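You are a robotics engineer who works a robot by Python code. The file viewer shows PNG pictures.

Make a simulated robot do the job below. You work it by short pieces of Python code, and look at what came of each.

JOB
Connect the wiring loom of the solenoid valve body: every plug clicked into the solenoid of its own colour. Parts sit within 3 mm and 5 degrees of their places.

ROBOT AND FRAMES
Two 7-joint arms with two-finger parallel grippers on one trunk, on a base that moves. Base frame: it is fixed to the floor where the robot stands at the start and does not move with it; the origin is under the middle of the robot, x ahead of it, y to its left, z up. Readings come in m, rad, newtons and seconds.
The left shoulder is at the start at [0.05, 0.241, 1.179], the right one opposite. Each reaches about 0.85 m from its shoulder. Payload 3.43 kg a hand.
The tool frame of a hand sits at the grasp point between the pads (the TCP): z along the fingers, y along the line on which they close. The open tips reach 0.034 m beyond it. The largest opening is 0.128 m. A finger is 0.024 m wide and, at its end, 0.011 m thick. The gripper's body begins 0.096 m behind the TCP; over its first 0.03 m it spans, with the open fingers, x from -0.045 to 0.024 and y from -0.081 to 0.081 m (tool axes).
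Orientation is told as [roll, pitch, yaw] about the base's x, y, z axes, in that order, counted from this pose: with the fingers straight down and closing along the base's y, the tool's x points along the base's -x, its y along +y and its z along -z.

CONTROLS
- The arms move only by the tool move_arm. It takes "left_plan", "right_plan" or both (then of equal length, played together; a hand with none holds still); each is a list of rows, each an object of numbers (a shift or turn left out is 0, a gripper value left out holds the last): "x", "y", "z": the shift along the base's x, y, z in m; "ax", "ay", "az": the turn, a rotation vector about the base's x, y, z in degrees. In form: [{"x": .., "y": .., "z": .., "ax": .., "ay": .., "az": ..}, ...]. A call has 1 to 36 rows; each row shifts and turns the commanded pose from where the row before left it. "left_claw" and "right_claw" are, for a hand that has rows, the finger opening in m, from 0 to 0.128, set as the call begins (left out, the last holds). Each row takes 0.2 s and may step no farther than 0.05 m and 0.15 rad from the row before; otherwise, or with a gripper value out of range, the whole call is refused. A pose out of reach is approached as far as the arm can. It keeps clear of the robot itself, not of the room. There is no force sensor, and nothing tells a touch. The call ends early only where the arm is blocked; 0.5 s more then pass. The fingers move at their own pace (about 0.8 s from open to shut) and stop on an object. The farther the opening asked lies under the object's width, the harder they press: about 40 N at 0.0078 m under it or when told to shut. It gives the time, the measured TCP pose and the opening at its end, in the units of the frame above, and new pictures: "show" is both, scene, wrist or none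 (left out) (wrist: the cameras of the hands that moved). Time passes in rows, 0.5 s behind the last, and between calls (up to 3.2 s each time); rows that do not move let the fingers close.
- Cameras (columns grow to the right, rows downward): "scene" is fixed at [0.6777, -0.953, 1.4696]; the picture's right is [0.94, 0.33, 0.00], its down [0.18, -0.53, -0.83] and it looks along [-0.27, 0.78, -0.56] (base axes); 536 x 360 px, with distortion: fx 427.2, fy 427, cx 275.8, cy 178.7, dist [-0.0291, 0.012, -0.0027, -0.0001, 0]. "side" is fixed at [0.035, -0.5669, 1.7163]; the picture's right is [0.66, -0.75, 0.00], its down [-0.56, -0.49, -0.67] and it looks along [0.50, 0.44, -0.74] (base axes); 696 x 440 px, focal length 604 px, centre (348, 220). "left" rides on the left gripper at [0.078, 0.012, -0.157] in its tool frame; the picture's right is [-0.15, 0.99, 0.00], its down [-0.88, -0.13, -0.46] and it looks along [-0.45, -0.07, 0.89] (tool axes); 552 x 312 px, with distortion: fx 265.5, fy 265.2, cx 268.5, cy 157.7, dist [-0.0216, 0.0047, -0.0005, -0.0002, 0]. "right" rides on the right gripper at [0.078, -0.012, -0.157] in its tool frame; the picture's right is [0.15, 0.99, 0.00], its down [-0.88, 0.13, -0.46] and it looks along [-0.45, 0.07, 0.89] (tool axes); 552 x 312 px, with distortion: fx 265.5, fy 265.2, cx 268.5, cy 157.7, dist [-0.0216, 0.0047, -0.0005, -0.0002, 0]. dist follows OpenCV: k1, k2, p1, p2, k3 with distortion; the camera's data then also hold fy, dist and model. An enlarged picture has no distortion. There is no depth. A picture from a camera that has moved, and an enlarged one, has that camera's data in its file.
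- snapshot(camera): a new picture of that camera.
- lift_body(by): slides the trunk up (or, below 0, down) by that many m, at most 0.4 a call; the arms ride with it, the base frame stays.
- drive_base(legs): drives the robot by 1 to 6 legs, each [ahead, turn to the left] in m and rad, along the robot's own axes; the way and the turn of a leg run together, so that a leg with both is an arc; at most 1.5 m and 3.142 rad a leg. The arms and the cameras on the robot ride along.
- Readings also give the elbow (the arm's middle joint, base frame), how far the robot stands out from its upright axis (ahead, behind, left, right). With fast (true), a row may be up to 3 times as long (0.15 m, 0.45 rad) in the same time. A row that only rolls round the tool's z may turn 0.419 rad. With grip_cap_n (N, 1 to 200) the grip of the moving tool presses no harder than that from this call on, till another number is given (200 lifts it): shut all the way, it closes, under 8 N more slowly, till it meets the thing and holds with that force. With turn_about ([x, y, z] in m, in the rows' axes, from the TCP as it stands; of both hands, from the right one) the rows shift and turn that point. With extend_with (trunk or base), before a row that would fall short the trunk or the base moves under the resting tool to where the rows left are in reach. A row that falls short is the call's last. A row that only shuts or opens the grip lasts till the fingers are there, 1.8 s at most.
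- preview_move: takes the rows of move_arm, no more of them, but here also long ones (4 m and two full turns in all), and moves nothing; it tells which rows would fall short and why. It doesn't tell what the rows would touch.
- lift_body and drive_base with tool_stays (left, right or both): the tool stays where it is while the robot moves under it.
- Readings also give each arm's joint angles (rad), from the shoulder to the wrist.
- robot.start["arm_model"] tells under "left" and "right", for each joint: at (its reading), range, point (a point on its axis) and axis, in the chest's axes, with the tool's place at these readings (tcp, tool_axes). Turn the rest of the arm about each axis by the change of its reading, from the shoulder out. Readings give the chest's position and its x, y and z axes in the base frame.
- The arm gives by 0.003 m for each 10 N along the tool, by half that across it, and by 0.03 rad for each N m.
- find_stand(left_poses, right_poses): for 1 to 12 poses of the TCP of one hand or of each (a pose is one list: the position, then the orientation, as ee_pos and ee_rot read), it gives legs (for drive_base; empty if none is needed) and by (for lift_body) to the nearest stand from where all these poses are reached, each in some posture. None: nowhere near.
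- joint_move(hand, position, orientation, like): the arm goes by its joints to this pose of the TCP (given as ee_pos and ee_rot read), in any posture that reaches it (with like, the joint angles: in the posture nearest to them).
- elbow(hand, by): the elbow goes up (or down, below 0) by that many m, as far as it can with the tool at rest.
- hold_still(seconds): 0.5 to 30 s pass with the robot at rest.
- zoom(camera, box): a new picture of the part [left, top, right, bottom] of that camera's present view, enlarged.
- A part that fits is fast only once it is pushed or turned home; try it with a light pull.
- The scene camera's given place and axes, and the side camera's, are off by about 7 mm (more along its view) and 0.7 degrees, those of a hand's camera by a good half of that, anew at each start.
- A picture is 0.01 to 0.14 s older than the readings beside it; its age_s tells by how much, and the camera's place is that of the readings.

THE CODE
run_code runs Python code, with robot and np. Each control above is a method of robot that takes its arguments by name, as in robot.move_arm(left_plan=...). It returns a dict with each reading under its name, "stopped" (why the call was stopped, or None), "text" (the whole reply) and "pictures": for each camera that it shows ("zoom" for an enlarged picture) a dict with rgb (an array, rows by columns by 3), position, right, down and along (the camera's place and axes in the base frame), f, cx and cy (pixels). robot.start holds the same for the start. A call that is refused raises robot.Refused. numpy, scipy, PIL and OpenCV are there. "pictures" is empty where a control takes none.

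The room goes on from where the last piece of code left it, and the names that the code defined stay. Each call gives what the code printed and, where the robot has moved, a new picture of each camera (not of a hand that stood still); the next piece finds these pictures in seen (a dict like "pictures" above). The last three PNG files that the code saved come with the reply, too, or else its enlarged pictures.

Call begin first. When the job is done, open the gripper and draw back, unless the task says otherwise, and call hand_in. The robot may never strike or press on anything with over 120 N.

Request:
begin()

```text
The code runs in /workdir/runs/start0.
clock: 0.0
left_ee_pos: [0.4391, 0.0355, 1.1406]
left_ee_rot: [0.0, 0.001, 0.001]
left_width: 0.128
left_joint angles: [1.941, 0.264, -1.429, 1.452, 1.908, -1.838, 1.258]
left_elbow: [0.3314, 0.3043, 1.2908]
right_ee_pos: [0.2548, -0.5625, 1.0948]
right_ee_rot: [-0.001, -0.001, 0.0]
right_width: 0.128
right_joint angles: [0.653, 2.182, -0.632, 1.801, 2.058, -1.569, -0.145]
right_elbow: [-0.0366, -0.5015, 1.3243]
trunk travel left (down, up): [-0.35, 0.051]
robot x, y, heading: [-0.0007, -0.0, 0.002]
stands out: [0.484, 0.28, 0.366, 0.643]
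chest position: [0.0001, -0.0013, 1.1783]
chest axes: [[1.0, 0.0, 0.0], [0.0, 1.0, 0.0], [0.0, 0.0, 1.0]]
at 0 s; pictures: scene, right, left, side
```

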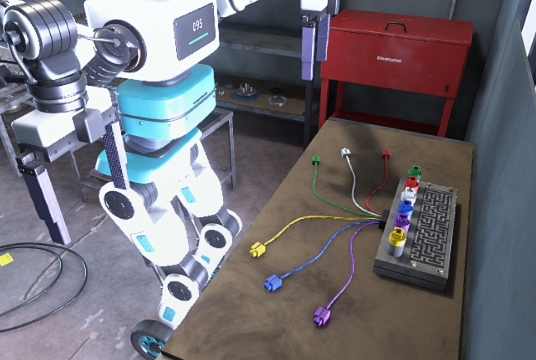

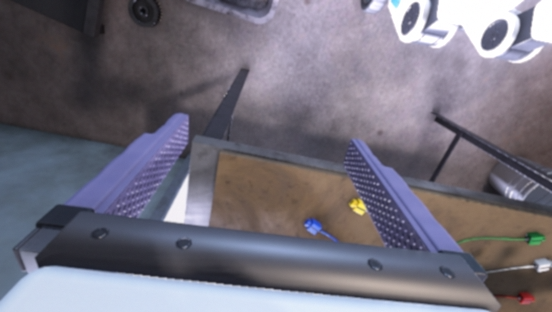

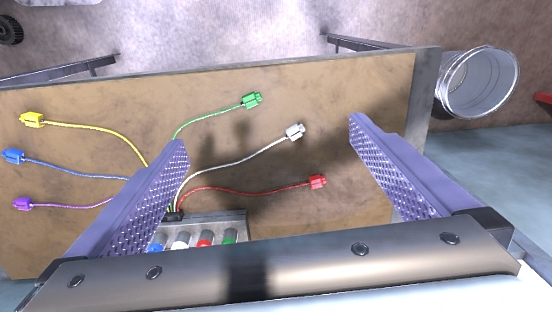

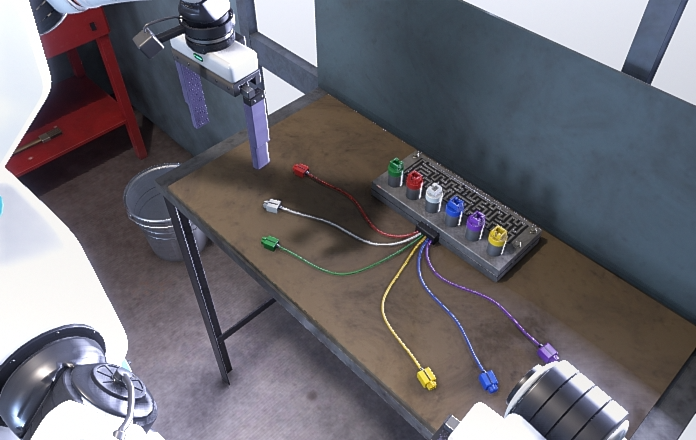

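```python
from PIL import Image
import cv2, os
print(robot.start.keys())
print(robot.start['arm_model'])
def save(p,name):
    Image.fromarray(p['rgb'] if isinstance(p,dict) else p).save(name)
for k,v in robot.start['pictures'].items():
    print(k,{a:b for a,b in v.items() if a!='rgb'})
r=robot.zoom(camera='side',box=[370,140,550,280]); save(r['pictures']['zoom'],'z1.png')
print(r['text'])
r=robot.zoom(camera='scene',box=[350,150,480,300]); save(r['pictures']['zoom'],'z2.png')
r=robot.zoom(camera='side',box=[400,330,570,410]); save(r['pictures']['zoom'],'z3.png')
```

```text
dict_keys(['stopped', 'text', 'clock', 'left_ee_pos', 'left_ee_rot', 'left_width', 'left_joint angles', 'left_elbow', 'right_ee_pos', 'right_ee_rot', 'right_width', 'right_joint angles', 'right_elbow', 'trunk travel left (down, up)', 'robot x, y, heading', 'stands out', 'chest position', 'chest axes', 'pictures', 'arm_model'])
{'left': {'at': [1.93993, 0.26442, -1.42942, 1.45194, 1.90817, -1.83836, 1.25908], 'range': [[-1.15192, 2.96706], [-0.40143, 2.56563], [-2.56563, 2.56563], [0.03491, 2.51327], [-2.86234, 2.86234], [-2.00713, 2.00713], [-3.00197, 3.00197]], 'point': [[0.05, 0.1768, 0.0], [0.05, 0.2412, 0.0], [0.1337, 0.2654, 0.0324], [0.3329, 0.303, 0.1125], [0.3787, 0.2224, 0.1442], [0.4391, 0.0351, 0.1982], [0.4391, 0.0351, 0.1432]], 'axis': [[0.0, -1.0, 0.0], [-0.3608, 0.0, 0.9326], [-0.9002, -0.2613, -0.3483], [0.3916, -0.1359, -0.9101], [-0.2959, 0.9179, -0.2644], [-0.9518, -0.3068, 0.0001], [0.0, 0.0001, 1.0]], 'slides': [False, False, False, False, False, False, False], 'tcp': [0.4391, 0.0351, -0.0378], 'tool_axes': [[-1.0, -0.0001, 0.0], [-0.0001, 1.0, -0.0001], [0.0, -0.0001, -1.0]]}, 'right': {'at': [0.65188, 2.18219, -0.63198, 1.80066, 2.05844, -1.56905, -0.14416], 'range': [[-1.15192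, 2.96706], [-0.40143, 2.56563], [-2.56563, 2.56563], [0.03491, 2.51327], [-2.86234, 2.86234], [-2.00713, 2.00713], [-3.00197, 3.00197]], 'point': [[0.05, -0.1767, 0.0], [0.05, -0.2411, 0.0], [0.0176, -0.3173, 0.0424], [-0.0393, -0.5018, 0.1435], [0.0532, -0.5331, 0.1527], [0.2551, -0.5624, 0.1524], [0.2551, -0.5623, 0.0974]], 'axis': [[0.0, -1.0, 0.0], [-0.7949, 0.0, -0.6068], [-0.3483, -0.8189, 0.4563], [0.0687, 0.4631, 0.8836], [0.9896, -0.1436, -0.0017], [-0.1436, -0.9896, -0.0004], [0.0001, 0.0004, -1.0]], 'slides': [False, False, False, False, False, False, False], 'tcp': [0.2551, -0.5623, -0.0836], 'tool_axes': [[-1.0, -0.0001, -0.0001], [-0.0001, 1.0, 0.0004], [0.0001, 0.0004, -1.0]]}}
scene {'position': array([ 0.6777, -0.953 ,  1.4696]), 'right': array([0.9447, 0.3279, 0.    ]), 'down': array([ 0.1846, -0.5318, -0.8265]), 'along': array([-0.271 ,  0.7808, -0.5629]), 'f': 427.2, 'cx': 275.8, 'cy': 178.7, 'fy': 427.0, 'dist': array([-0.0291,  0.012 , -0.0027, -0.0001,  0.    ]), 'model': 'radial', 'age_s': 0.11}
right {'position': array([ 0.18  , -0.5725,  1.2515]), 'right': array([-0.1475,  0.9891, -0.0013]), 'down': array([0.88  , 0.1318, 0.4563]), 'along': array([ 0.4515,  0.0662, -0.8899]), 'f': 265.5, 'cx': 268.5, 'cy': 157.7, 'fy': 265.2, 'dist': array([-0.0216,  0.0047, -0.0005, -0.0002,  0.    ]), 'model': 'radial', 'age_s': 0.034}
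left {'position': array([0.3618, 0.0457, 1.2992]), 'right': array([ 0.1472,  0.9891, -0.001 ]), 'down': array([ 0.8803, -0.1306,  0.4562]), 'along': array([ 0.4512, -0.068 , -0.8898]), 'f': 265.5, 'cx': 268.5, 'cy': 157.7, 'fy': 265.2, 'dist': array([-0.0216,  0.0047, -0.0005, -0.0002,  0.    ]), 'model': 'radial', 'age_s': 0.037}
side {'position': array([ 0.035 , -0.5669,  1.7163]), 'right': array([ 0.6649, -0.7469,  0.    ]), 'down': array([-0.5555, -0.4945, -0.6685]), 'along': array([ 0.4993,  0.4445, -0.7437]), 'f': 604.4, 'cx': 348.0, 'cy': 220.0, 'age_s': 0.058}
3.14 times; it has an f, cx and cy of its own
at 0 s; pictures: z1.png, z2.png, z3.png
```

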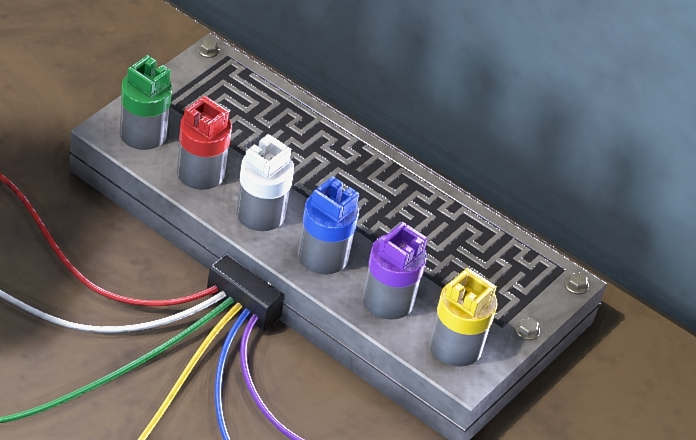

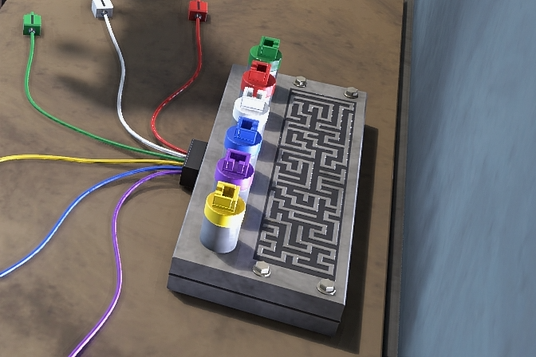

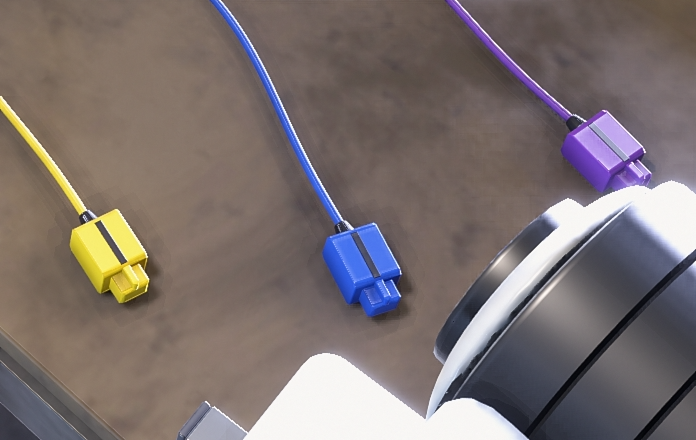

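```python
r=robot.zoom(camera='side',box=[380,150,450,210]); save(r['pictures']['zoom'],'z1.png');print(r['text'])
r=robot.zoom(camera='side',box=[440,190,515,255]); save(r['pictures']['zoom'],'z2.png')
r=robot.zoom(camera='side',box=[405,355,505,405]); save(r['pictures']['zoom'],'z3.png')
```

```text
7.33 times; it has an f, cx and cy of its own
at 0 s; pictures: z1.png, z2.png, z3.png
```

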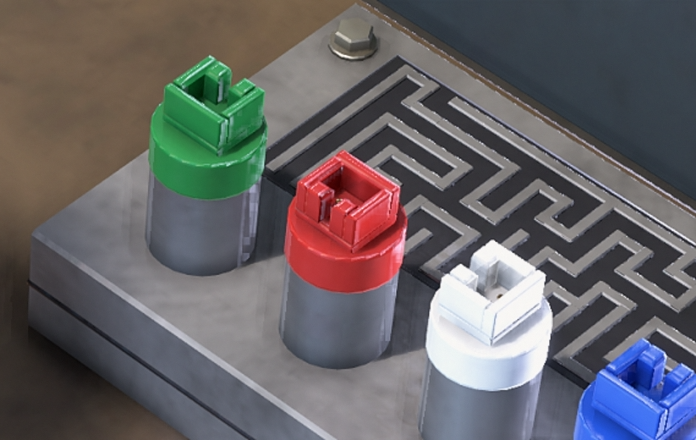

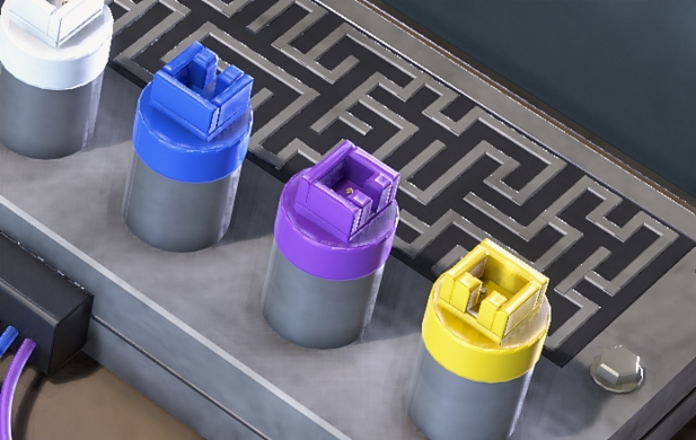

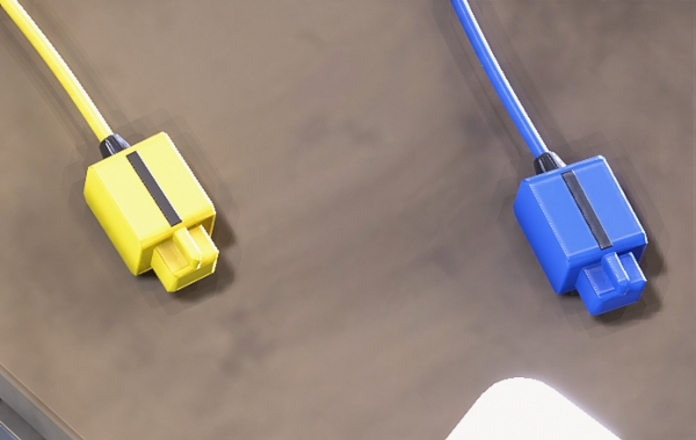

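```python
from scipy.spatial.transform import Rotation as Rot
np.set_printoptions(precision=4,suppress=True,linewidth=150)
def camR(c): return np.array([c['right'],c['down'],c['along']]).T
def Kof(c): return np.array([[c['f'],0,c['cx']],[0,c.get('fy',c['f']),c['cy']],[0,0,1.]])
def ray(c,uv):
    d=c.get('dist',None)
    p=cv2.undistortPoints(np.array([[uv]],float),Kof(c),None if d is None else np.array(d,float))[0,0]
    v=camR(c)@np.array([p[0],p[1],1.]); return np.array(c['position'],float),v/np.linalg.norm(v)
def proj(c,P):
    P=np.atleast_2d(P); q=(P-np.array(c['position']))@camR(c)
    d=c.get('dist',None)
    return cv2.projectPoints(q.astype(float),np.zeros(3),np.zeros(3),Kof(c),None if d is None else np.array(d,float))[0][:,0]
def tri(obs):
    A=np.zeros((3,3));b=np.zeros(3);rs=[]
    for c,uv in obs:
        o,v=ray(c,uv);M=np.eye(3)-np.outer(v,v);A+=M;b+=M@o;rs.append((o,M))
    P=np.linalg.solve(A,b);return P,[round(float(np.linalg.norm(M@(P-o))),4) for o,M in rs]
def onz(c,uv,z):
    o,v=ray(c,uv);return o+v*(z-o[2])/v[2]
S=robot.start['pictures']
sc,sd,lf=S['scene'],S['side'],S['left']
pl={'yellow':((257,249),(427,377),(33,119)),'blue':((273,283),(489,380),(13,156)),'purple':((321,316),(548,352),(23,204)),'green':((316,159),(270,242),(251,100)),'white':((346,152),(272,206),(295,131)),'red':((386,153),(301,170),(317,181))}
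for k,v in pl.items(): print(k,tri([(sc,v[0]),(sd,v[1]),(lf,v[2])]))
so={'green':((414,169),(395,162)),'red':((412,180),(414,176)),'white':((410,191),(433,188)),'blue':((406,205),(455,201)),'purple':((402,217),(476,216)),'yellow':((398,232),(498,231))}
for k,v in so.items(): print(k,tri([(sc,v[0]),(sd,v[1])]))
print('table corners',tri([(sc,(331,118)),(sd,(157,183))]),tri([(sc,(473,144)),(sd,(322,90))]))
print('grommet',tri([(sc,(385,214)),(sd,(428,230))]))
for uv in [(316,0),(318,85),(696,208),(500,100)]: print(onz(sd,uv,0.75))
```

```text
yellow (array([ 0.4409, -0.3702,  0.8742]), [0.0056, 0.0037, 0.0048])
blue (array([ 0.5002, -0.4437,  0.8747]), [0.0054, 0.0044, 0.0052])
purple (array([ 0.6018, -0.4863,  0.8751]), [0.006, 0.0041, 0.0057])
green (array([0.4646, 0.0012, 0.8755]), [0.0056, 0.0036, 0.0041])
white (array([0.5307, 0.0663, 0.8729]), [0.0039, 0.003, 0.0028])
red (array([0.6365, 0.0955, 0.8742]), [0.0048, 0.0022, 0.0027])
green (array([ 0.7111, -0.0818,  0.9481]), [0.0059, 0.0059])
red (array([ 0.7093, -0.128 ,  0.9456]), [0.004, 0.004])
white (array([ 0.7084, -0.1717,  0.9452]), [0.0035, 0.0035])
blue (array([ 0.7057, -0.2214,  0.9453]), [0.0053, 0.0053])
purple (array([ 0.7007, -0.2683,  0.9474]), [0.0035, 0.0035])
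yellow (array([ 0.6979, -0.3144,  0.9463]), [0.0032, 0.0032])
table corners (array([0.4331, 0.3106, 0.8457]), [0.0026, 0.0026]) (array([0.8697, 0.2585, 0.86  ]), [0.006, 0.006])
grommet (array([ 0.666 , -0.1988,  0.8906]), [0.0014, 0.0014])
[1.3217 0.7155 0.75  ]
[0.9948 0.3956 0.75  ]
[ 1.2166 -0.5348  0.75  ]
[ 1.2636 -0.0057  0.75  ]
at 0 s; pictures: none, as the robot has not moved
```

```python
from scipy.optimize import least_squares
R0=np.diag([-1.,1,-1])
def rpy2R(r): return Rot.from_euler('xyz',r).as_matrix()@R0
def R2rpy(R): return Rot.from_matrix(R@R0.T).as_euler('xyz')
AM=robot.start['arm_model']
def rod(a,t):
    K=np.array([[0,-a[2],a[1]],[a[2],0,-a[0]],[-a[1],a[0],0]]);return np.eye(3)+np.sin(t)*K+(1-np.cos(t))*K@K
for h in AM:
    AM[h]['ax']=[np.array(a)/np.linalg.norm(a) for a in AM[h]['axis']]
def fk(h,q,full=False):
    m=AM[h];R=np.eye(3);t=np.zeros(3);pts=[];axs=[]
    for i in range(7):
        p=np.array(m['point'][i]);a=m['ax'][i]
        pts.append(R@p+t);axs.append(R@a)
        Ri=rod(a,q[i]-m['at'][i]);t=R@(p-Ri@p)+t;R=R@Ri
    P=R@np.array(m['tcp'])+t;RR=R@np.array(m['tool_axes']).T
    return (P,RR,np.array(pts),np.array(axs)) if full else (P,RR)
def ik(h,P,R,q0,it=80):
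    rg=np.array(AM[h]['range']);lo,hi=rg[:,0]+.05,rg[:,1]-.05
    q=np.clip(np.array(q0,float),lo,hi)
    for _ in range(it):
        p,r,pts,axs=fk(h,q,True)
        e=np.r_[P-p,0.3*Rot.from_matrix(R@r.T).as_rotvec()]
        if np.linalg.norm(e)<3e-4: return q,True
        J=np.vstack([np.cross(axs,p-pts).T,0.3*axs.T])
        for rep in range(2):
            dq=J.T@np.linalg.solve(J@J.T+1e-3*np.eye(6),e)
            blk=((q<=lo+1e-9)&(dq<0))|((q>=hi-1e-9)&(dq>0))
            if not blk.any(): break
            J[:,blk]=0
        dq*=min(1,0.4/max(1e-9,np.abs(dq).max()))
        q=np.clip(q+dq,lo,hi)
    return q,False
print(fk('left',robot.start['left_joint angles']))
r=robot.zoom(camera='scene',box=[60,140,330,360]); save(r['pictures']['zoom'],'z1.png')
r=robot.zoom(camera='scene',box=[380,0,536,360]); save(r['pictures']['zoom'],'z2.png')
r=robot.zoom(camera='side',box=[120,0,330,180]); save(r['pictures']['zoom'],'z3.png')
```

```text
(array([ 0.4391,  0.0348, -0.0373]), array([[-1.    ,  0.0015,  0.0015],
       [ 0.0015,  1.    , -0.0006],
       [-0.0015, -0.0006, -1.    ]]))
at 0 s; pictures: z1.png, z2.png, z3.png
```

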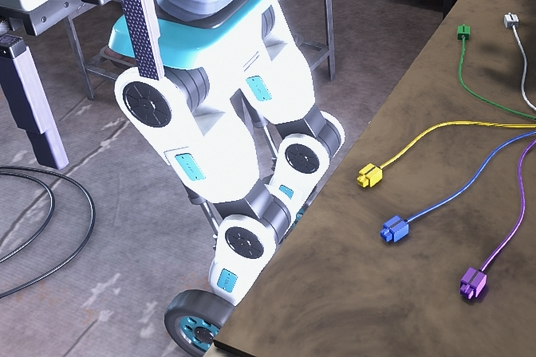

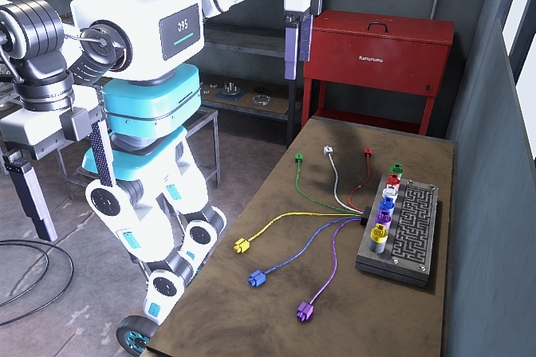

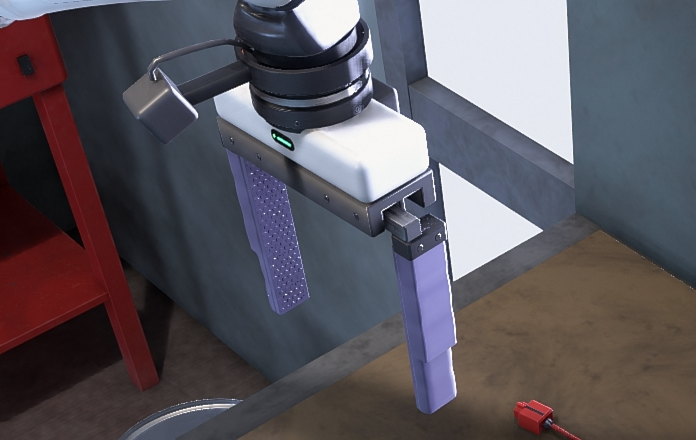

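```python
Z=np.array([0,0,1.])
def unit(v): v=np.array(v,float);return v/np.linalg.norm(v)
def toolR(n,k,a,flip=False):
    a=np.radians(a);n=unit(n);k=unit(k)
    z=np.cos(a)*n-np.sin(a)*k;x=np.sin(a)*n+np.cos(a)*k
    if flip:x=-x
    return np.array([x,np.cross(z,x),z]).T
def hd(deg): return np.array([np.cos(np.radians(deg)),np.sin(np.radians(deg)),0])
rng=np.random.default_rng(0)
def iks(h,P,R,chest,N=10,head=0):
    Rc=Rot.from_euler('z',head).as_matrix()
    rg=np.array(AM[h]['range']);out=[]
    for i in range(N):
        q0=AM[h]['at'] if i==0 else rng.uniform(rg[:,0],rg[:,1])
        q,ok=ik(h,Rc.T@(np.array(P)-chest),Rc.T@R,q0,60)
        if ok: out.append(q)
    return out
plug0={'yellow':([0.441,-0.37,0.875],-122),'blue':([0.5,-0.444,0.875],-115),'purple':([0.602,-0.486,0.875],-105),'green':([0.465,0.0,0.875],100),'white':([0.531,0.066,0.875],105),'red':([0.636,0.095,0.875],92)}
sock0={'green':([0.711,-0.082,0.96],0),'red':([0.709,-0.128,0.96],180),'white':([0.708,-0.172,0.96],90),'blue':([0.705,-0.221,0.96],0),'purple':([0.701,-0.268,0.96],-90),'yellow':([0.698,-0.314,0.96],180)}
import time
t=time.time()
for bx in [0.0,0.12]:
    ch=np.array([bx,0,1.178])
    print('base',bx)
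    for c in plug0:
        s=c+': '
        for h in ['left','right']:
            for fl in [0,1]:
                R=toolR(hd(plug0[c][1]),Z,45,fl);P=plug0[c][0]-0.02*R[:,2]
                R2=toolR(-Z,hd(sock0[c][1]),45,fl);P2=sock0[c][0]-0.02*R2[:,2]
                s+=f' {h[0]}{fl}: pick {len(iks(h,P,R,ch,6))} ins {len(iks(h,P2,R2,ch,6))} |'
        print(s)
print(time.time()-t)
```

```text
base 0.0
yellow:  l0: pick 0 ins 0 | l1: pick 0 ins 0 | r0: pick 0 ins 2 | r1: pick 2 ins 3 |
blue:  l0: pick 0 ins 0 | l1: pick 0 ins 0 | r0: pick 3 ins 0 | r1: pick 4 ins 0 |
purple:  l0: pick 0 ins 0 | l1: pick 0 ins 0 | r0: pick 0 ins 0 | r1: pick 0 ins 0 |
green:  l0: pick 0 ins 0 | l1: pick 0 ins 0 | r0: pick 3 ins 0 | r1: pick 2 ins 0 |
white:  l0: pick 0 ins 0 | l1: pick 0 ins 0 | r0: pick 3 ins 0 | r1: pick 4 ins 0 |
red:  l0: pick 0 ins 0 | l1: pick 0 ins 0 | r0: pick 0 ins 2 | r1: pick 0 ins 1 |
base 0.12
yellow:  l0: pick 0 ins 0 | l1: pick 0 ins 0 | r0: pick 0 ins 4 | r1: pick 0 ins 4 |
blue:  l0: pick 0 ins 0 | l1: pick 0 ins 0 | r0: pick 2 ins 0 | r1: pick 1 ins 0 |
purple:  l0: pick 0 ins 0 | l1: pick 0 ins 0 | r0: pick 2 ins 3 | r1: pick 0 ins 0 |
green:  l0: pick 0 ins 0 | l1: pick 0 ins 0 | r0: pick 1 ins 0 | r1: pick 3 ins 0 |
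white:  l0: pick 2 ins 2 | l1: pick 0 ins 4 | r0: pick 4 ins 2 | r1: pick 3 ins 1 |
red:  l0: pick 3 ins 4 | l1: pick 2 ins 0 | r0: pick 3 ins 3 | r1: pick 2 ins 2 |
13.4084153175354
at 0 s; pictures: none, as the robot has not moved
```

```python
ST={'r':robot.start}
def upd(r):
    ST['r']=r
    if r.get('stopped'): print('STOPPED:',r['stopped'])
    return r
def pose(h,r=None):
    r=r or ST['r']; return np.array(r[h+'_ee_pos'],float),rpy2R(r[h+'_ee_rot'])
def qq(h): return np.array(ST['r'][h+'_joint angles'])
def chest(): return np.array(ST['r']['chest position']),np.array(ST['r']['chest axes']).T
r=upd(robot.drive_base(legs=[[0.14,0]]))
print(r['text'])
```

```text
clock: 1.6
left_ee_pos: [0.5778, 0.0358, 1.1418]
left_ee_rot: [0.0, 0.001, 0.001]
left_width: 0.128
left_joint angles: [1.939, 0.264, -1.429, 1.452, 1.908, -1.838, 1.26]
left_elbow: [0.4735, 0.3065, 1.2901]
right_ee_pos: [0.3953, -0.5619, 1.0953]
right_ee_rot: [-0.001, -0.001, 0.0]
right_width: 0.128
right_joint angles: [0.653, 2.182, -0.632, 1.801, 2.058, -1.569, -0.145]
right_elbow: [0.1002, -0.5017, 1.3217]
trunk travel left (down, up): [-0.35, 0.051]
robot x, y, heading: [0.14, 0.0027, 0.0]
stands out: [0.485, 0.28, 0.366, 0.643]
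chest position: [0.1401, 0.0008, 1.1792]
chest axes: [[1.0, 0.0001, -0.0005], [-0.0001, 1.0, 0.0], [0.0005, 0.0, 1.0]]
at 2 s; pictures: scene, right, left, side
```

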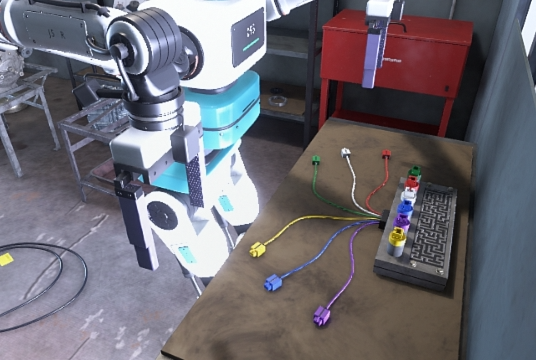

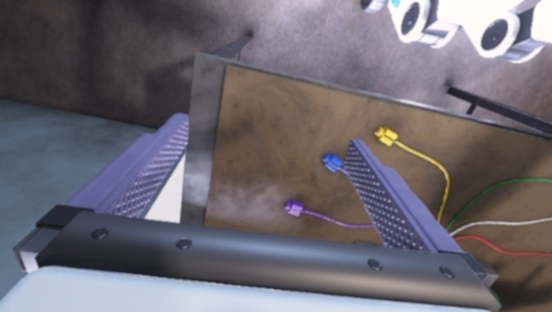

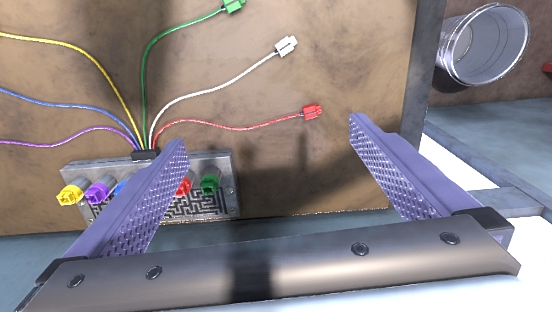

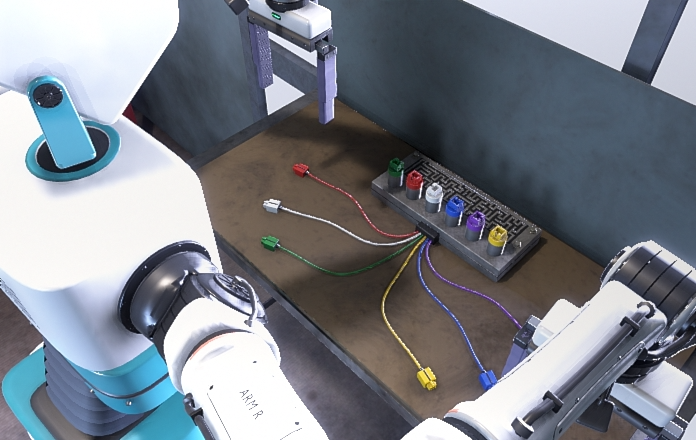

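```python
CMD={h:pose(h) for h in ['left','right']}
def mkrows(P0,Ra,P1,Rb,step=0.03,astep=0.11,n=None):
    d=np.array(P1)-P0;rv=Rot.from_matrix(Rb@Ra.T).as_rotvec()
    n=n or max(1,int(np.ceil(max(np.linalg.norm(d)/step,np.linalg.norm(rv)/astep))))
    a=np.degrees(rv)/n;d=d/n
    return [dict(x=float(d[0]),y=float(d[1]),z=float(d[2]),ax=float(a[0]),ay=float(a[1]),az=float(a[2])) for _ in range(n)]
def err(h,P,R):
    p,r=pose(h);return (p-P)*1000,np.degrees(Rot.from_matrix(r@R.T).as_rotvec())
def pathrows(h,wps,step=0.03,astep=0.11,frm=None):
    p,r=frm or CMD[h];rows=[]
    for P,R in wps:
        rows+=mkrows(p,r,P,R,step,astep);p,r=np.array(P,float),R
    return rows
def go(h,wps,claw=None,step=0.03,astep=0.11,verbose=True,**kw):
    if isinstance(wps,tuple): wps=[wps]
    rows=pathrows(h,wps,step,astep)
    for i in range(0,len(rows),36):
        a={h+'_plan':rows[i:i+36]}
        if claw is not None:a[h+'_claw']=claw
        r=upd(robot.move_arm(**a,**kw))
        if r['stopped']: break
    P,R=wps[-1];CMD[h]=(np.array(P,float),R)
    e=err(h,P,R)
    if r['stopped'] or np.linalg.norm(e[0])>8: CMD[h]=pose(h);print('!! short',r['text'][:600])
    if verbose: print(h,'at',pose(h)[0],'err mm',e[0].round(1),'deg',e[1].round(2),'w',r[h+'_width'],'q',qq(h).round(2))
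    return r
def prev(h,wps):
    if isinstance(wps,tuple): wps=[wps]
    p,r=CMD[h];rows=[]
    for P,R in wps:
        rows+=mkrows(p,r,P,R,n=1);p,r=np.array(P,float),R
    t=robot.preview_move(**{h+'_plan':rows});print(t['text']);return t
def rp(roll=0,pitch=0,yaw=0): return rpy2R(np.radians([roll,pitch,yaw]))
t=prev('right',[([0.5,-0.4,1.1],rp()),([0.68,-0.27,1.03],rp())])
print(t.keys())
r=go('right',[([0.5,-0.4,1.1],rp()),([0.68,-0.27,1.03],rp())])
```

```text
every row is in reach
dict_keys(['stopped', 'text', 'every row is in reach', 'pictures'])
right at [ 0.679  -0.2695  1.0301] err mm [-1.   0.5  0.1] deg [-0.06  0.    0.  ] w 0.128 q [-0.93  2.57  0.78  1.37  2.18 -1.33  0.5 ]
at 5 s; pictures: scene, right, side
```

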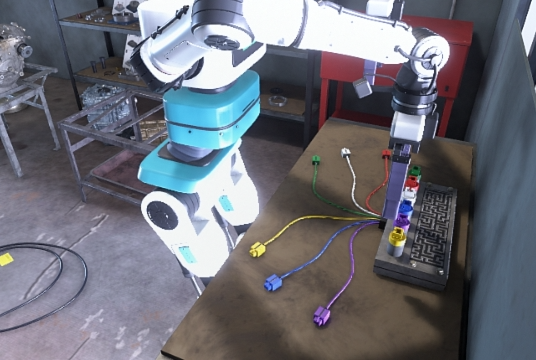

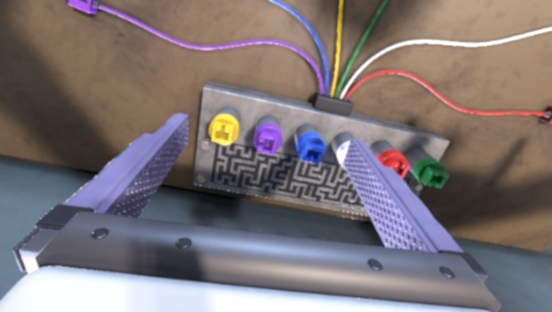

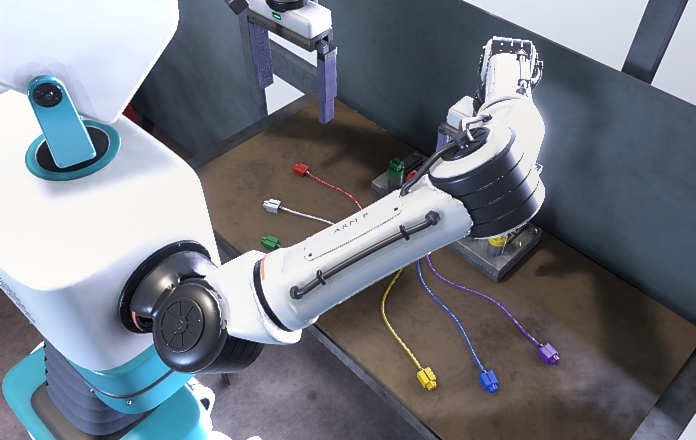

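```python
VIEWS=[]
def zm(cam,box,name=None):
    r=robot.zoom(camera=cam,box=[int(round(b)) for b in box]);c=r['pictures']['zoom']
    if cam in('left','right'):
        c['tool']=pose(cam)
    c['cam']=cam
    if name: save(c,name)
    return c
c=zm('right',[200,100,340,180],'z1.png');print({a:b for a,b in c.items() if a!='rgb'},c['rgb'].shape)
c=zm('right',[200,102,292,154],'z2.png');print({a:b for a,b in c.items() if a!='rgb'},c['rgb'].shape)
print({a:b for a,b in seen['right'].items() if a!='rgb'})
p,R=pose('right');print(R.T@(c['position']-p),R.T@camR(c))
```

```text
{'position': array([ 0.6024, -0.2809,  1.1873]), 'right': array([-0.1457,  0.9893, -0.0005]), 'down': array([0.8814, 0.1301, 0.4542]), 'along': array([ 0.4494,  0.0657, -0.8909]), 'f': 1040.2, 'cx': 270.0, 'cy': 226.9, 'age_s': 0.051, 'tool': (array([ 0.679 , -0.2695,  1.0301]), array([[-1.   ,  0.   ,  0.   ],
       [ 0.   ,  1.   , -0.001],
       [ 0.   , -0.001, -1.   ]])), 'cam': 'right'} (315, 552, 3)
{'position': array([ 0.6024, -0.2809,  1.1873]), 'right': array([-0.1457,  0.9893, -0.0005]), 'down': array([0.8814, 0.1301, 0.4542]), 'along': array([ 0.4494,  0.0657, -0.8909]), 'f': 1590.7, 'cx': 410.9, 'cy': 335.5, 'age_s': 0.051, 'tool': (array([ 0.679 , -0.2695,  1.0301]), array([[-1.   ,  0.   ,  0.   ],
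       [ 0.   ,  1.   , -0.001],
       [ 0.   , -0.001, -1.   ]])), 'cam': 'right'} (315, 552, 3)
{'position': array([ 0.6024, -0.2809,  1.1873]), 'right': array([-0.1457,  0.9893, -0.0005]), 'down': array([0.8814, 0.1301, 0.4542]), 'along': array([ 0.4494,  0.0657, -0.8909]), 'f': 265.5, 'cx': 268.5, 'cy': 157.7, 'fy': 265.2, 'dist': array([-0.0216,  0.0047, -0.0005, -0.0002,  0.    ]), 'model': 'radial', 'age_s': 0.051}
[ 0.0766 -0.0116 -0.1572] [[ 0.1457 -0.8814 -0.4494]
 [ 0.9893  0.1296  0.0666]
 [-0.0005 -0.4543  0.8908]]
at 5 s; pictures: z1.png, z2.png
```

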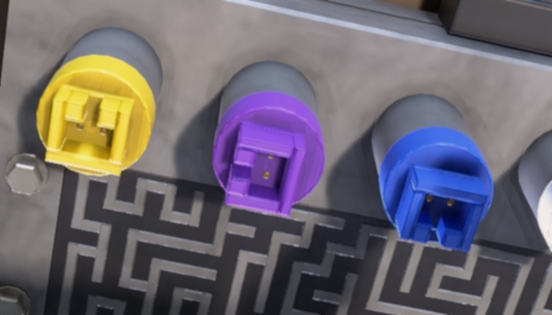

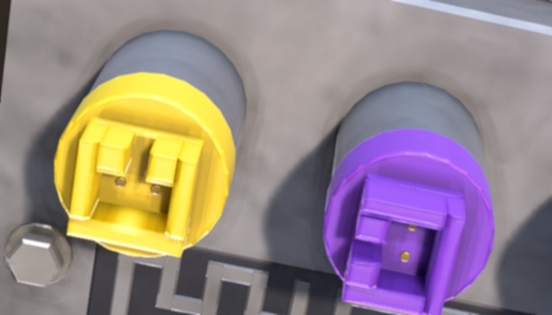

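```python
def nomcam(h):
    s=1 if h=='right' else -1
    Rn=np.array([[s*0.1468,0.9892,0],[-0.8805,s*0.1307,-0.4556],[-0.4507,s*0.0669,0.8902]]).T
    U,_,Vt=np.linalg.svd(Rn);return np.array([0.078,-s*0.012,-0.157]),U@Vt
HE={h:nomcam(h) for h in ['left','right']}
def recam(c,he=None):
    if 'tool' not in c:
        if c['cam'] in FIX:
            p,R=FIX[c['cam']];d=dict(c);d.update(position=p,right=R[:,0],down=R[:,1],along=R[:,2]);return d
        return c
    t,Rc=he or HE[c['cam']];p,R=c['tool'];RR=R@Rc
    d=dict(c);d.update(position=p+R@t,right=RR[:,0],down=RR[:,1],along=RR[:,2]);return d
FIX={}
def curcam(cam):
    c={k:v for k,v in robot.start['pictures'][cam].items() if k!='rgb'};c['cam']=cam
    if cam in('left','right'):c['tool']=pose(cam)
    return recam(c)
SZ={'left':(552,312),'right':(552,312),'scene':(536,360),'side':(696,440)}
def zat(cam,P,k=6,name=None):
    uv=proj(curcam(cam),np.array(P,float))[0];W,H=SZ[cam];w,hh=W/k/2,H/k/2
    u=np.clip(uv[0],w,W-w);v=np.clip(uv[1],hh,H-hh)
    return recam(zm(cam,[u-w,v-hh,u+w,v+hh],name))
def lookpose(h,T,R,D):
    t,Rc=HE[h];d=unit(-t)
    return np.array(T)-R@(t+D*d),R
T=np.array([0.74,-0.2,0.9])
cands=[(0,0,0),(0,0,45),(0,0,85),(15,-15,40),(0,-25,0),(-20,-10,-20),(0,0,-45),(0,10,0),(20,0,0)]
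wps=[lookpose('right',T,rp(*a),0.32) for a in cands]
for w in wps: print(w[0], w[0]-0.236*w[1][:,2])
t=prev('right',wps)
```

```text
[ 0.676  -0.2099  1.0289] [ 0.676  -0.2099  1.2649]
[ 0.7017 -0.2523  1.0289] [ 0.7017 -0.2523  1.2649]
[ 0.7442 -0.2647  1.0289] [ 0.7442 -0.2647  1.2649]
[ 0.696  -0.2929  1.0012] [ 0.6901 -0.3776  1.2214]
[ 0.6275 -0.2099  0.9898] [ 0.5277 -0.2099  1.2037]
[ 0.6723 -0.1383  1.0115] [ 0.6637 -0.0493  1.2299]
[ 0.6877 -0.1617  1.0289] [ 0.6877 -0.1617  1.2649]
[ 0.6993 -0.2099  1.0381] [ 0.7403 -0.2099  1.2705]
[ 0.676  -0.2533  1.0178] [ 0.676  -0.3341  1.2395]
right hand would fall short: row 3, 4, 6, 7, 8, 9 (row 3: joint 1, 2 at its end (1 is at the shoulder); short by 0.041 m and 0.628 rad; another posture of the arm reaches the last pose; with extend_with the robot looks for a place from which the rows are in reach)
at 5 s; pictures: scene, side
```

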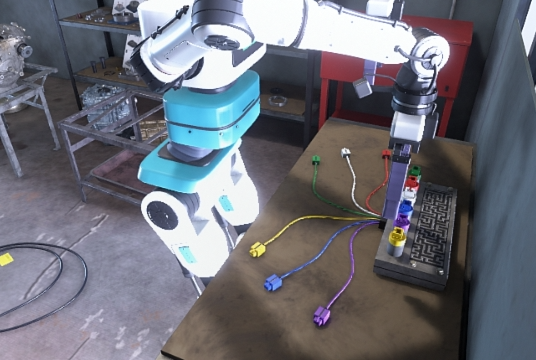

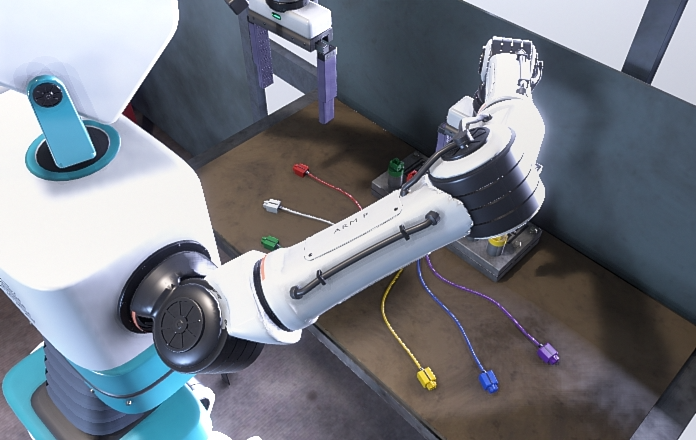

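```python
r=go('right',[([0.6,-0.33,1.1],rp()),([0.42,-0.5,1.13],rp())])
cp,cR=chest()
q,ok=ik('right',cR.T@(np.array([0.46,-0.42,1.13])-cp),cR.T@rp(),[1.94,0.5,-1.43,1.45,1.9,-1.8,1.26]);print(q,ok,cp+fk('right',q,True)[2][3])
def jm(h,P,R,like=None):
    kw={} if like is None else {'like':[float(x) for x in like]}
    r=upd(robot.joint_move(hand=h,position=[float(x) for x in P],orientation=[float(x) for x in R2rpy(R)],**kw))
    CMD[h]=(np.array(P,float),R);e=err(h,P,R)
    if np.linalg.norm(e[0])>8: CMD[h]=pose(h)
    print(h,'jm at',pose(h)[0],'err',e[0].round(1),e[1].round(2),'q',qq(h).round(2));return r
if ok:
    try: r=jm('right',[0.46,-0.42,1.13],rp(),q)
    except robot.Refused as e: print(e)
```

```text
right at [ 0.4199 -0.5015  1.1284] err mm [-0.1 -1.5 -1.6] deg [ 0.06 -0.17  0.  ] w 0.128 q [ 0.77  1.9  -0.35  1.88  1.95 -1.9   0.19]
[ 2.9171  1.387  -2.4083  1.9523  1.9498 -1.9571  0.5441] False [ 0.2197 -0.5439  1.2451]
at 9 s; pictures: scene, right, side
```

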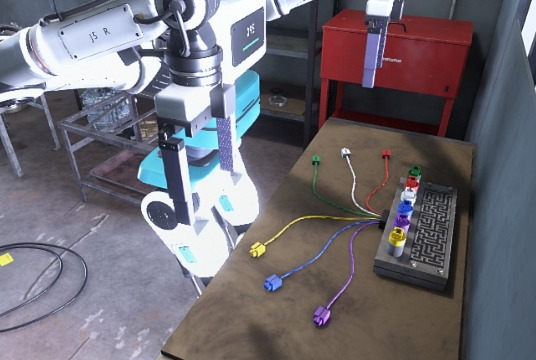

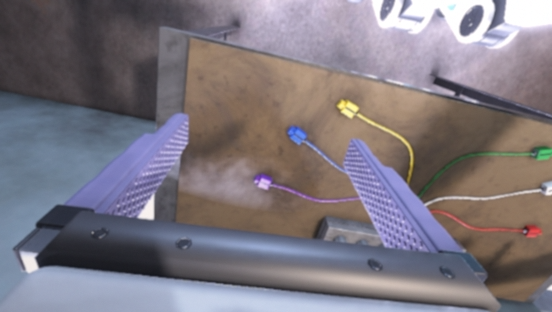

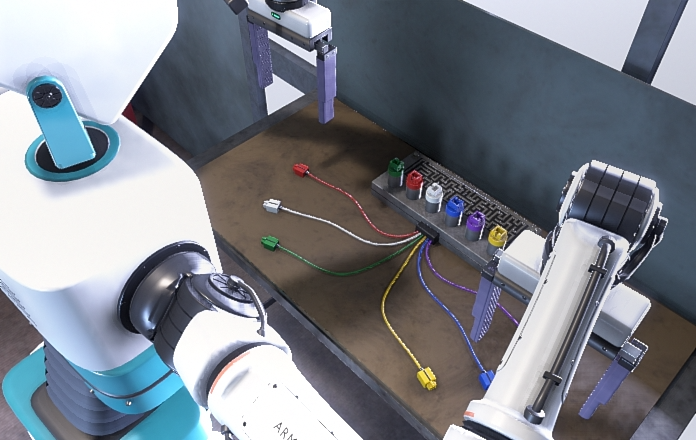

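```python
def margin(h,q):
    rg=np.array(AM[h]['range']);return np.minimum(q-rg[:,0],rg[:,1]-q)
def sols(h,P,R,N=30,ch=None):
    cp,cR=ch or chest();rg=np.array(AM[h]['range']);out=[]
    for i in range(N):
        q0=qq(h) if i==0 else rng.uniform(rg[:,0],rg[:,1])
        q,ok=ik(h,cR.T@(np.array(P)-cp),cR.T@R,q0,50)
        if ok: out.append(q)
    out.sort(key=lambda q:-margin(h,q).min());return out
def show(h,P,R,N=30,top=8,ch=None,filt=None):
    cp,cR=ch or chest();o=sols(h,P,R,N,ch)
    if filt:o=[q for q in o if filt(q)]
    for q in o[:top]: print('  ',q.round(2),'m %.2f'%margin(h,q).min(),'elb',(cp+cR@fk(h,q,True)[2][3]).round(2))
    return o
o=show('right',[0.6,-0.33,1.08],rp(),60,20)
```

```text
[-0.64  2.3   0.69  1.66 -1.01  1.44 -2.62] m 0.26 elb [ 0.33 -0.46  1.34]
   [ 1.99  1.01 -1.71  1.66 -1.33  1.77 -2.48] m 0.24 elb [ 0.36 -0.49  1.25]
   [-0.61  2.33  0.64  1.66  2.16 -1.41  0.5 ] m 0.24 elb [ 0.33 -0.46  1.35]
   [-0.6   2.34  0.62  1.66 -0.97  1.4  -2.65] m 0.23 elb [ 0.33 -0.46  1.36]
   [ 1.96  1.01 -1.66  1.66  1.8  -1.79  0.66] m 0.22 elb [ 0.36 -0.49  1.25]
   [ 2.44  0.88 -2.35  1.66  2.07 -1.49  0.55] m 0.22 elb [ 0.34 -0.47  1.33]
   [-0.56  2.38  0.55  1.66 -0.92  1.36 -2.68] m 0.19 elb [ 0.33 -0.45  1.37]
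   [-0.56  2.39  0.54  1.66  2.23 -1.35  0.46] m 0.18 elb [ 0.33 -0.45  1.37]
   [-0.55  2.4   0.51  1.66 -0.89  1.34 -2.7 ] m 0.16 elb [ 0.33 -0.44  1.37]
   [ 1.82  1.01 -1.48  1.66  1.74 -1.86  0.68] m 0.15 elb [ 0.36 -0.49  1.23]
   [ 2.49  0.85 -2.43  1.66 -1.02  1.45 -2.62] m 0.14 elb [ 0.33 -0.47  1.34]
   [-0.52  2.45  0.44  1.66  2.31 -1.3   0.41] m 0.12 elb [ 0.33 -0.43  1.38]
   [ 1.77  1.01 -1.41  1.66 -1.43  1.89 -2.46] m 0.12 elb [ 0.37 -0.49  1.22]
   [ 1.71  1.   -1.33  1.66 -1.46  1.92 -2.45] m 0.08 elb [ 0.37 -0.49  1.21]
   [ 1.71  1.   -1.32  1.66  1.68 -1.92  0.69] m 0.08 elb [ 0.37 -0.49  1.21]
   [ 2.52 -0.33  2.48  1.66  0.65  1.19  2.43] m 0.08 elb [ 0.38 -0.15  1.41]
   [ 2.5  -0.35  2.46  1.66  0.68  1.21  2.41] m 0.06 elb [ 0.38 -0.15  1.41]
   [ 2.5  -0.35  2.45  1.66  0.68  1.21  2.41] m 0.06 elb [ 0.38 -0.15  1.41]
   [ 1.66  1.   -1.26  1.66  1.66 -1.95  0.69] m 0.05 elb [ 0.37 -0.49  1.2 ]
   [ 2.5  -0.35  2.45  1.66 -2.45 -1.21 -0.74] m 0.05 elb [ 0.38 -0.15  1.41]
at 9 s; pictures: none, as the robot has not moved
```

```python
try: r=jm('right',[0.6,-0.36,1.10],rp(),[2.2,0.98,-2.0,1.66,1.9,-1.65,0.6])
except robot.Refused as e: print(e)
T=np.array([0.73,-0.2,0.9])
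cands=[(0,0,0),(0,0,45),(0,0,80),(15,-15,40),(0,-20,0),(-15,-10,-20),(0,0,-45),(0,8,0),(20,0,0)]
wps=[lookpose('right',T,rp(*a),0.325) for a in cands]
t=prev('right',wps)
```

```text
right jm at [ 0.6013 -0.3602  1.101 ] err [ 1.3 -0.2  1. ] [ 0.29  0.17 -0.06] q [ 2.15  1.03 -1.87  1.59  1.87 -1.77  0.55]
every row is in reach
at 12 s; pictures: scene, right, side
```

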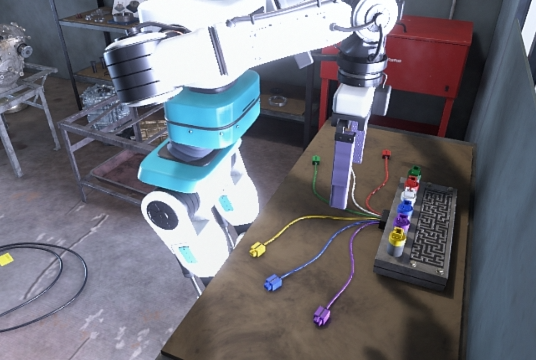

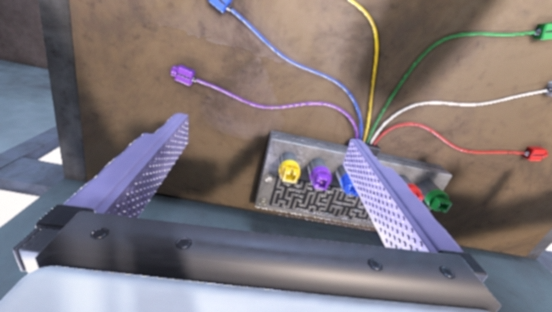

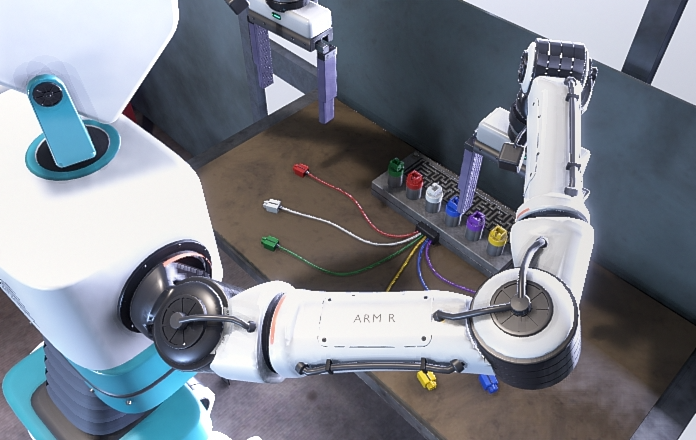

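```python
def tipmin(P,R,w=0.128):
    return min((np.array(P)+R@np.array([x,y,0.034]))[2] for x in(-.012,.012) for y in(-w/2-.011,w/2+.011))
r=go('left',([0.55,0.25,1.10],rp()))
def calview(h,a,T,D=0.31):
    while tipmin(*lookpose(h,T,rp(*a),D))<0.985: D+=0.005
    return lookpose(h,T,rp(*a),D)
wps=[calview('right',a,T) for a in cands]
t=prev('right',wps)
def grab(h):
    v={'cam':h,'tool':pose(h),'q':qq(h),'chest':chest(),'imgs':[]}
    v['imgs'].append(zat(h,[0.735,-0.2,0.9],2.5))
    for y in (-0.29,-0.2,-0.11): v['imgs'].append(zat(h,[0.725,y,0.915],4.5))
    VIEWS.append(v);return v
if 'every row' in t['text']:
    for w in wps:
        r=go('right',w)
        if r['stopped']:break
        grab('right')
def montage(ims,cols,name,scale=1):
    ims=[i['rgb'] if isinstance(i,dict) else i for i in ims]
    H=max(i.shape[0] for i in ims);W=max(i.shape[1] for i in ims);rows=(len(ims)+cols-1)//cols
    M=np.zeros((rows*H,cols*W,3),np.uint8)
    for j,i in enumerate(ims): M[j//cols*H:j//cols*H+i.shape[0],j%cols*W:j%cols*W+i.shape[1]]=i
    if scale!=1:M=cv2.resize(M,None,fx=scale,fy=scale,interpolation=cv2.INTER_AREA if scale<1 else cv2.INTER_CUBIC)
    save(M,name)
montage([v['imgs'][0] for v in VIEWS],3,'m.png',0.8)
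```

```text
left at [0.5544 0.2502 1.0969] err mm [ 4.4  0.2 -3.1] deg [-0.17 -0.    0.11] w 0.128 q [ 1.91  0.94 -1.49  1.87  1.88 -1.84  0.98]
every row is in reach
right at [ 0.6723 -0.2112  1.021 ] err mm [ 1.9 -2.   1. ] deg [ 0.29  0.17 -0.06] w 0.128 q [ 1.94  0.6  -1.91  1.41  1.89 -1.51  0.74]
right at [ 0.6951 -0.2494  1.02  ] err mm [ 0.8 -0.8  0. ] deg [-0.04  0.2  -0.08] w 0.128 q [ 1.88  0.63 -1.84  1.29  1.84 -1.56 -0.16]
right at [ 0.7289 -0.2597  1.0182] err mm [ 0.2  0.6 -1.8] deg [-0.07  0.25 -0.02] w 0.128 q [ 1.83  0.55 -1.81  1.06  1.81 -1.6  -0.9 ]
right at [ 0.6704 -0.3279  1.039 ] err mm [ 1.2  0.4 -0.8] deg [-0.16 -0.22 -0.02] w 0.128 q [ 1.84  0.98 -1.73  1.31  2.03 -1.53 -0.4 ]
right at [ 0.6026 -0.2133  1.0219] err mm [ 2.2 -1.1 -1.4] deg [-0.05 -0.23  0.15] w 0.128 q [ 2.03  0.91 -1.88  2.1   1.51 -1.34  1.18]
right at [ 0.6436 -0.1358  1.0423] err mm [2.9 0.2 0.6] deg [-0.08  0.31  0.09] w 0.128 q [ 1.98  0.31 -1.87  1.46  1.77 -1.7   1.44]
right at [ 0.6828 -0.1633  1.0205] err mm [1.4 1.  0.5] deg [-0.   -0.08 -0.38] w 0.128 q [ 1.88  0.48 -1.82  1.33  1.86 -1.54  1.6 ]
right at [ 0.6883 -0.2088  1.0286] err mm [0.6 0.4 1.5] deg [-0.23  0.25  0.15] w 0.128 q [ 1.82  0.48 -1.76  1.12  1.88 -1.73  0.63]
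right at [ 0.6512 -0.2665  1.0473] err mm [ 0.8 -0.2  1. ] deg [ 0.11 -0.06  0.06] w 0.128 q [ 1.8   0.94 -1.63  1.46  1.99 -1.53  0.54]
at 30 s; pictures: scene, right, left, side, m.png
```

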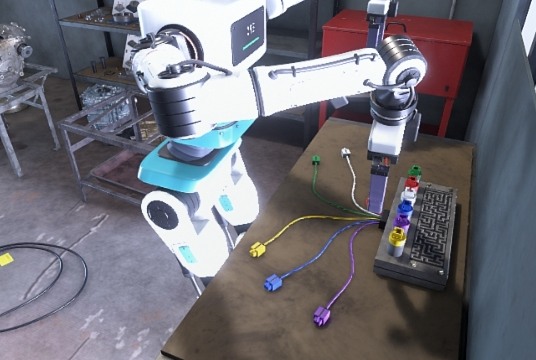

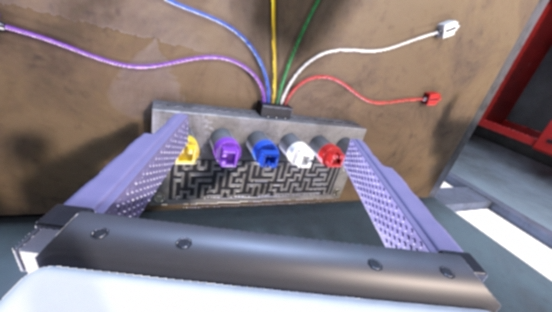

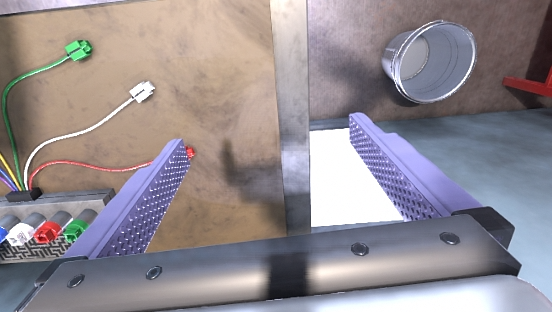

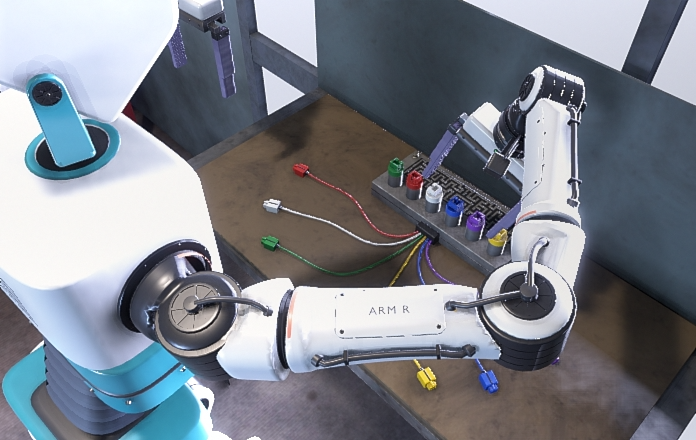

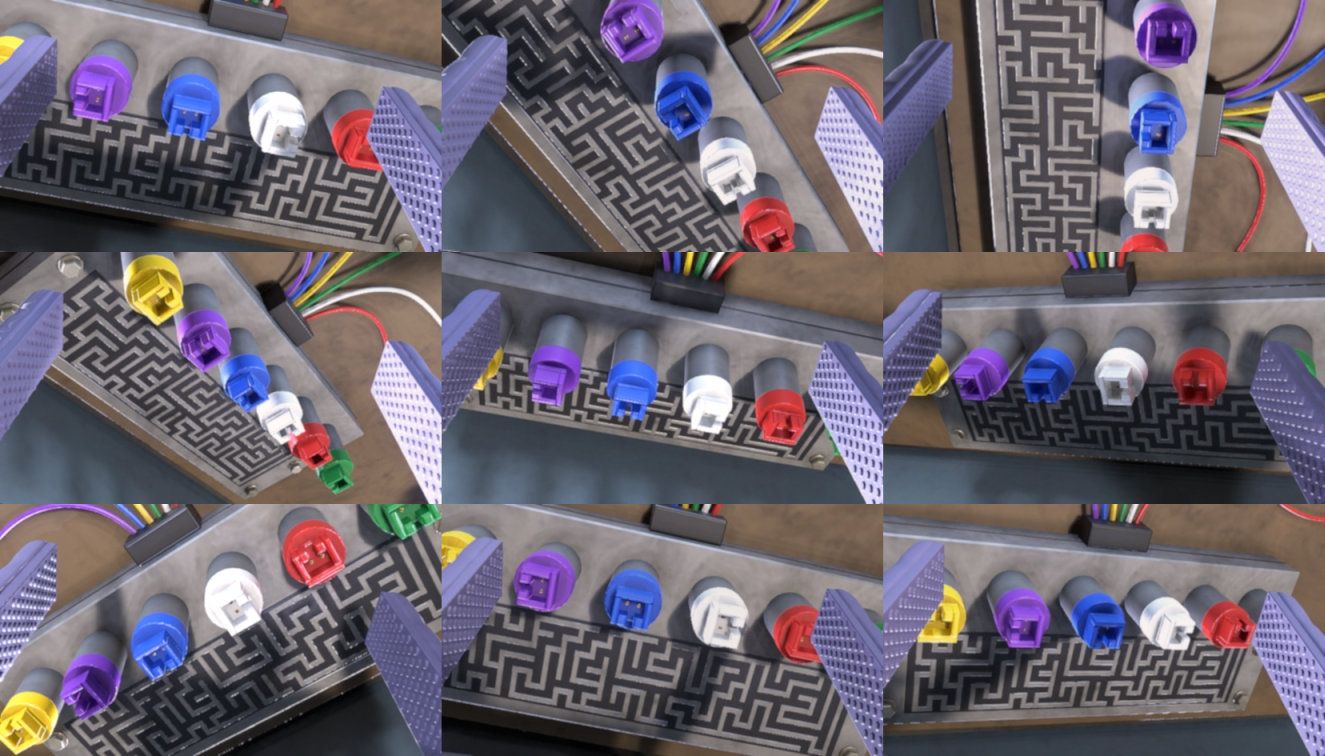

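```python
r=go('right',([0.55,-0.48,1.08],rp()))
TL=np.array([0.72,-0.16,0.9])
candsL=[(0,0,0),(0,0,-45),(-10,0,-80),(-20,-15,-40),(0,-20,0),(-15,-10,25),(-25,0,0),(-20,0,-60)]
wps=[calview('left',a,TL) for a in candsL]
for w in wps: print(w[0], np.linalg.norm(w[0]-0.236*w[1][:,2]-np.array([0.19,0.241,1.179])))
t=prev('left',wps)
```

```text
right at [ 0.5524 -0.4804  1.0819] err mm [ 2.4 -0.4  1.9] deg [0.06 0.06 0.17] w 0.128 q [ 1.99  1.33 -1.64  1.59  1.68 -1.91  0.27]
[ 0.6604 -0.1508  1.02  ] 0.6170301029455583
[ 0.6843 -0.1114  1.02  ] 0.6119286338243464
[ 0.7419 -0.0866  1.0339] 0.6790474346908625
[ 0.6659 -0.0111  1.0443] 0.5137239521416079
[ 0.5904 -0.1478  1.0233] 0.5076563998437839
[ 0.5993 -0.1558  1.0392] 0.5063000368816227
[ 0.636  -0.0768  1.0478] 0.5032825605319818
[ 0.7376 -0.0579  1.0463] 0.6753770028539042
left hand would fall short: row 1, 2, 3, 4, 8 (row 1: the arm would meet the robot's body; short by 0.042 m and 0.0 rad; no clear posture reaches the last pose from here; it does with the base 0.2 m ahead and 0.0 to the left; it does with the tool turned by [-0.122, -0.489, 0.122] rad about the base axes; with extend_with the robot looks for a place from which the rows are in reach)
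at 32 s; pictures: scene, right, side
```

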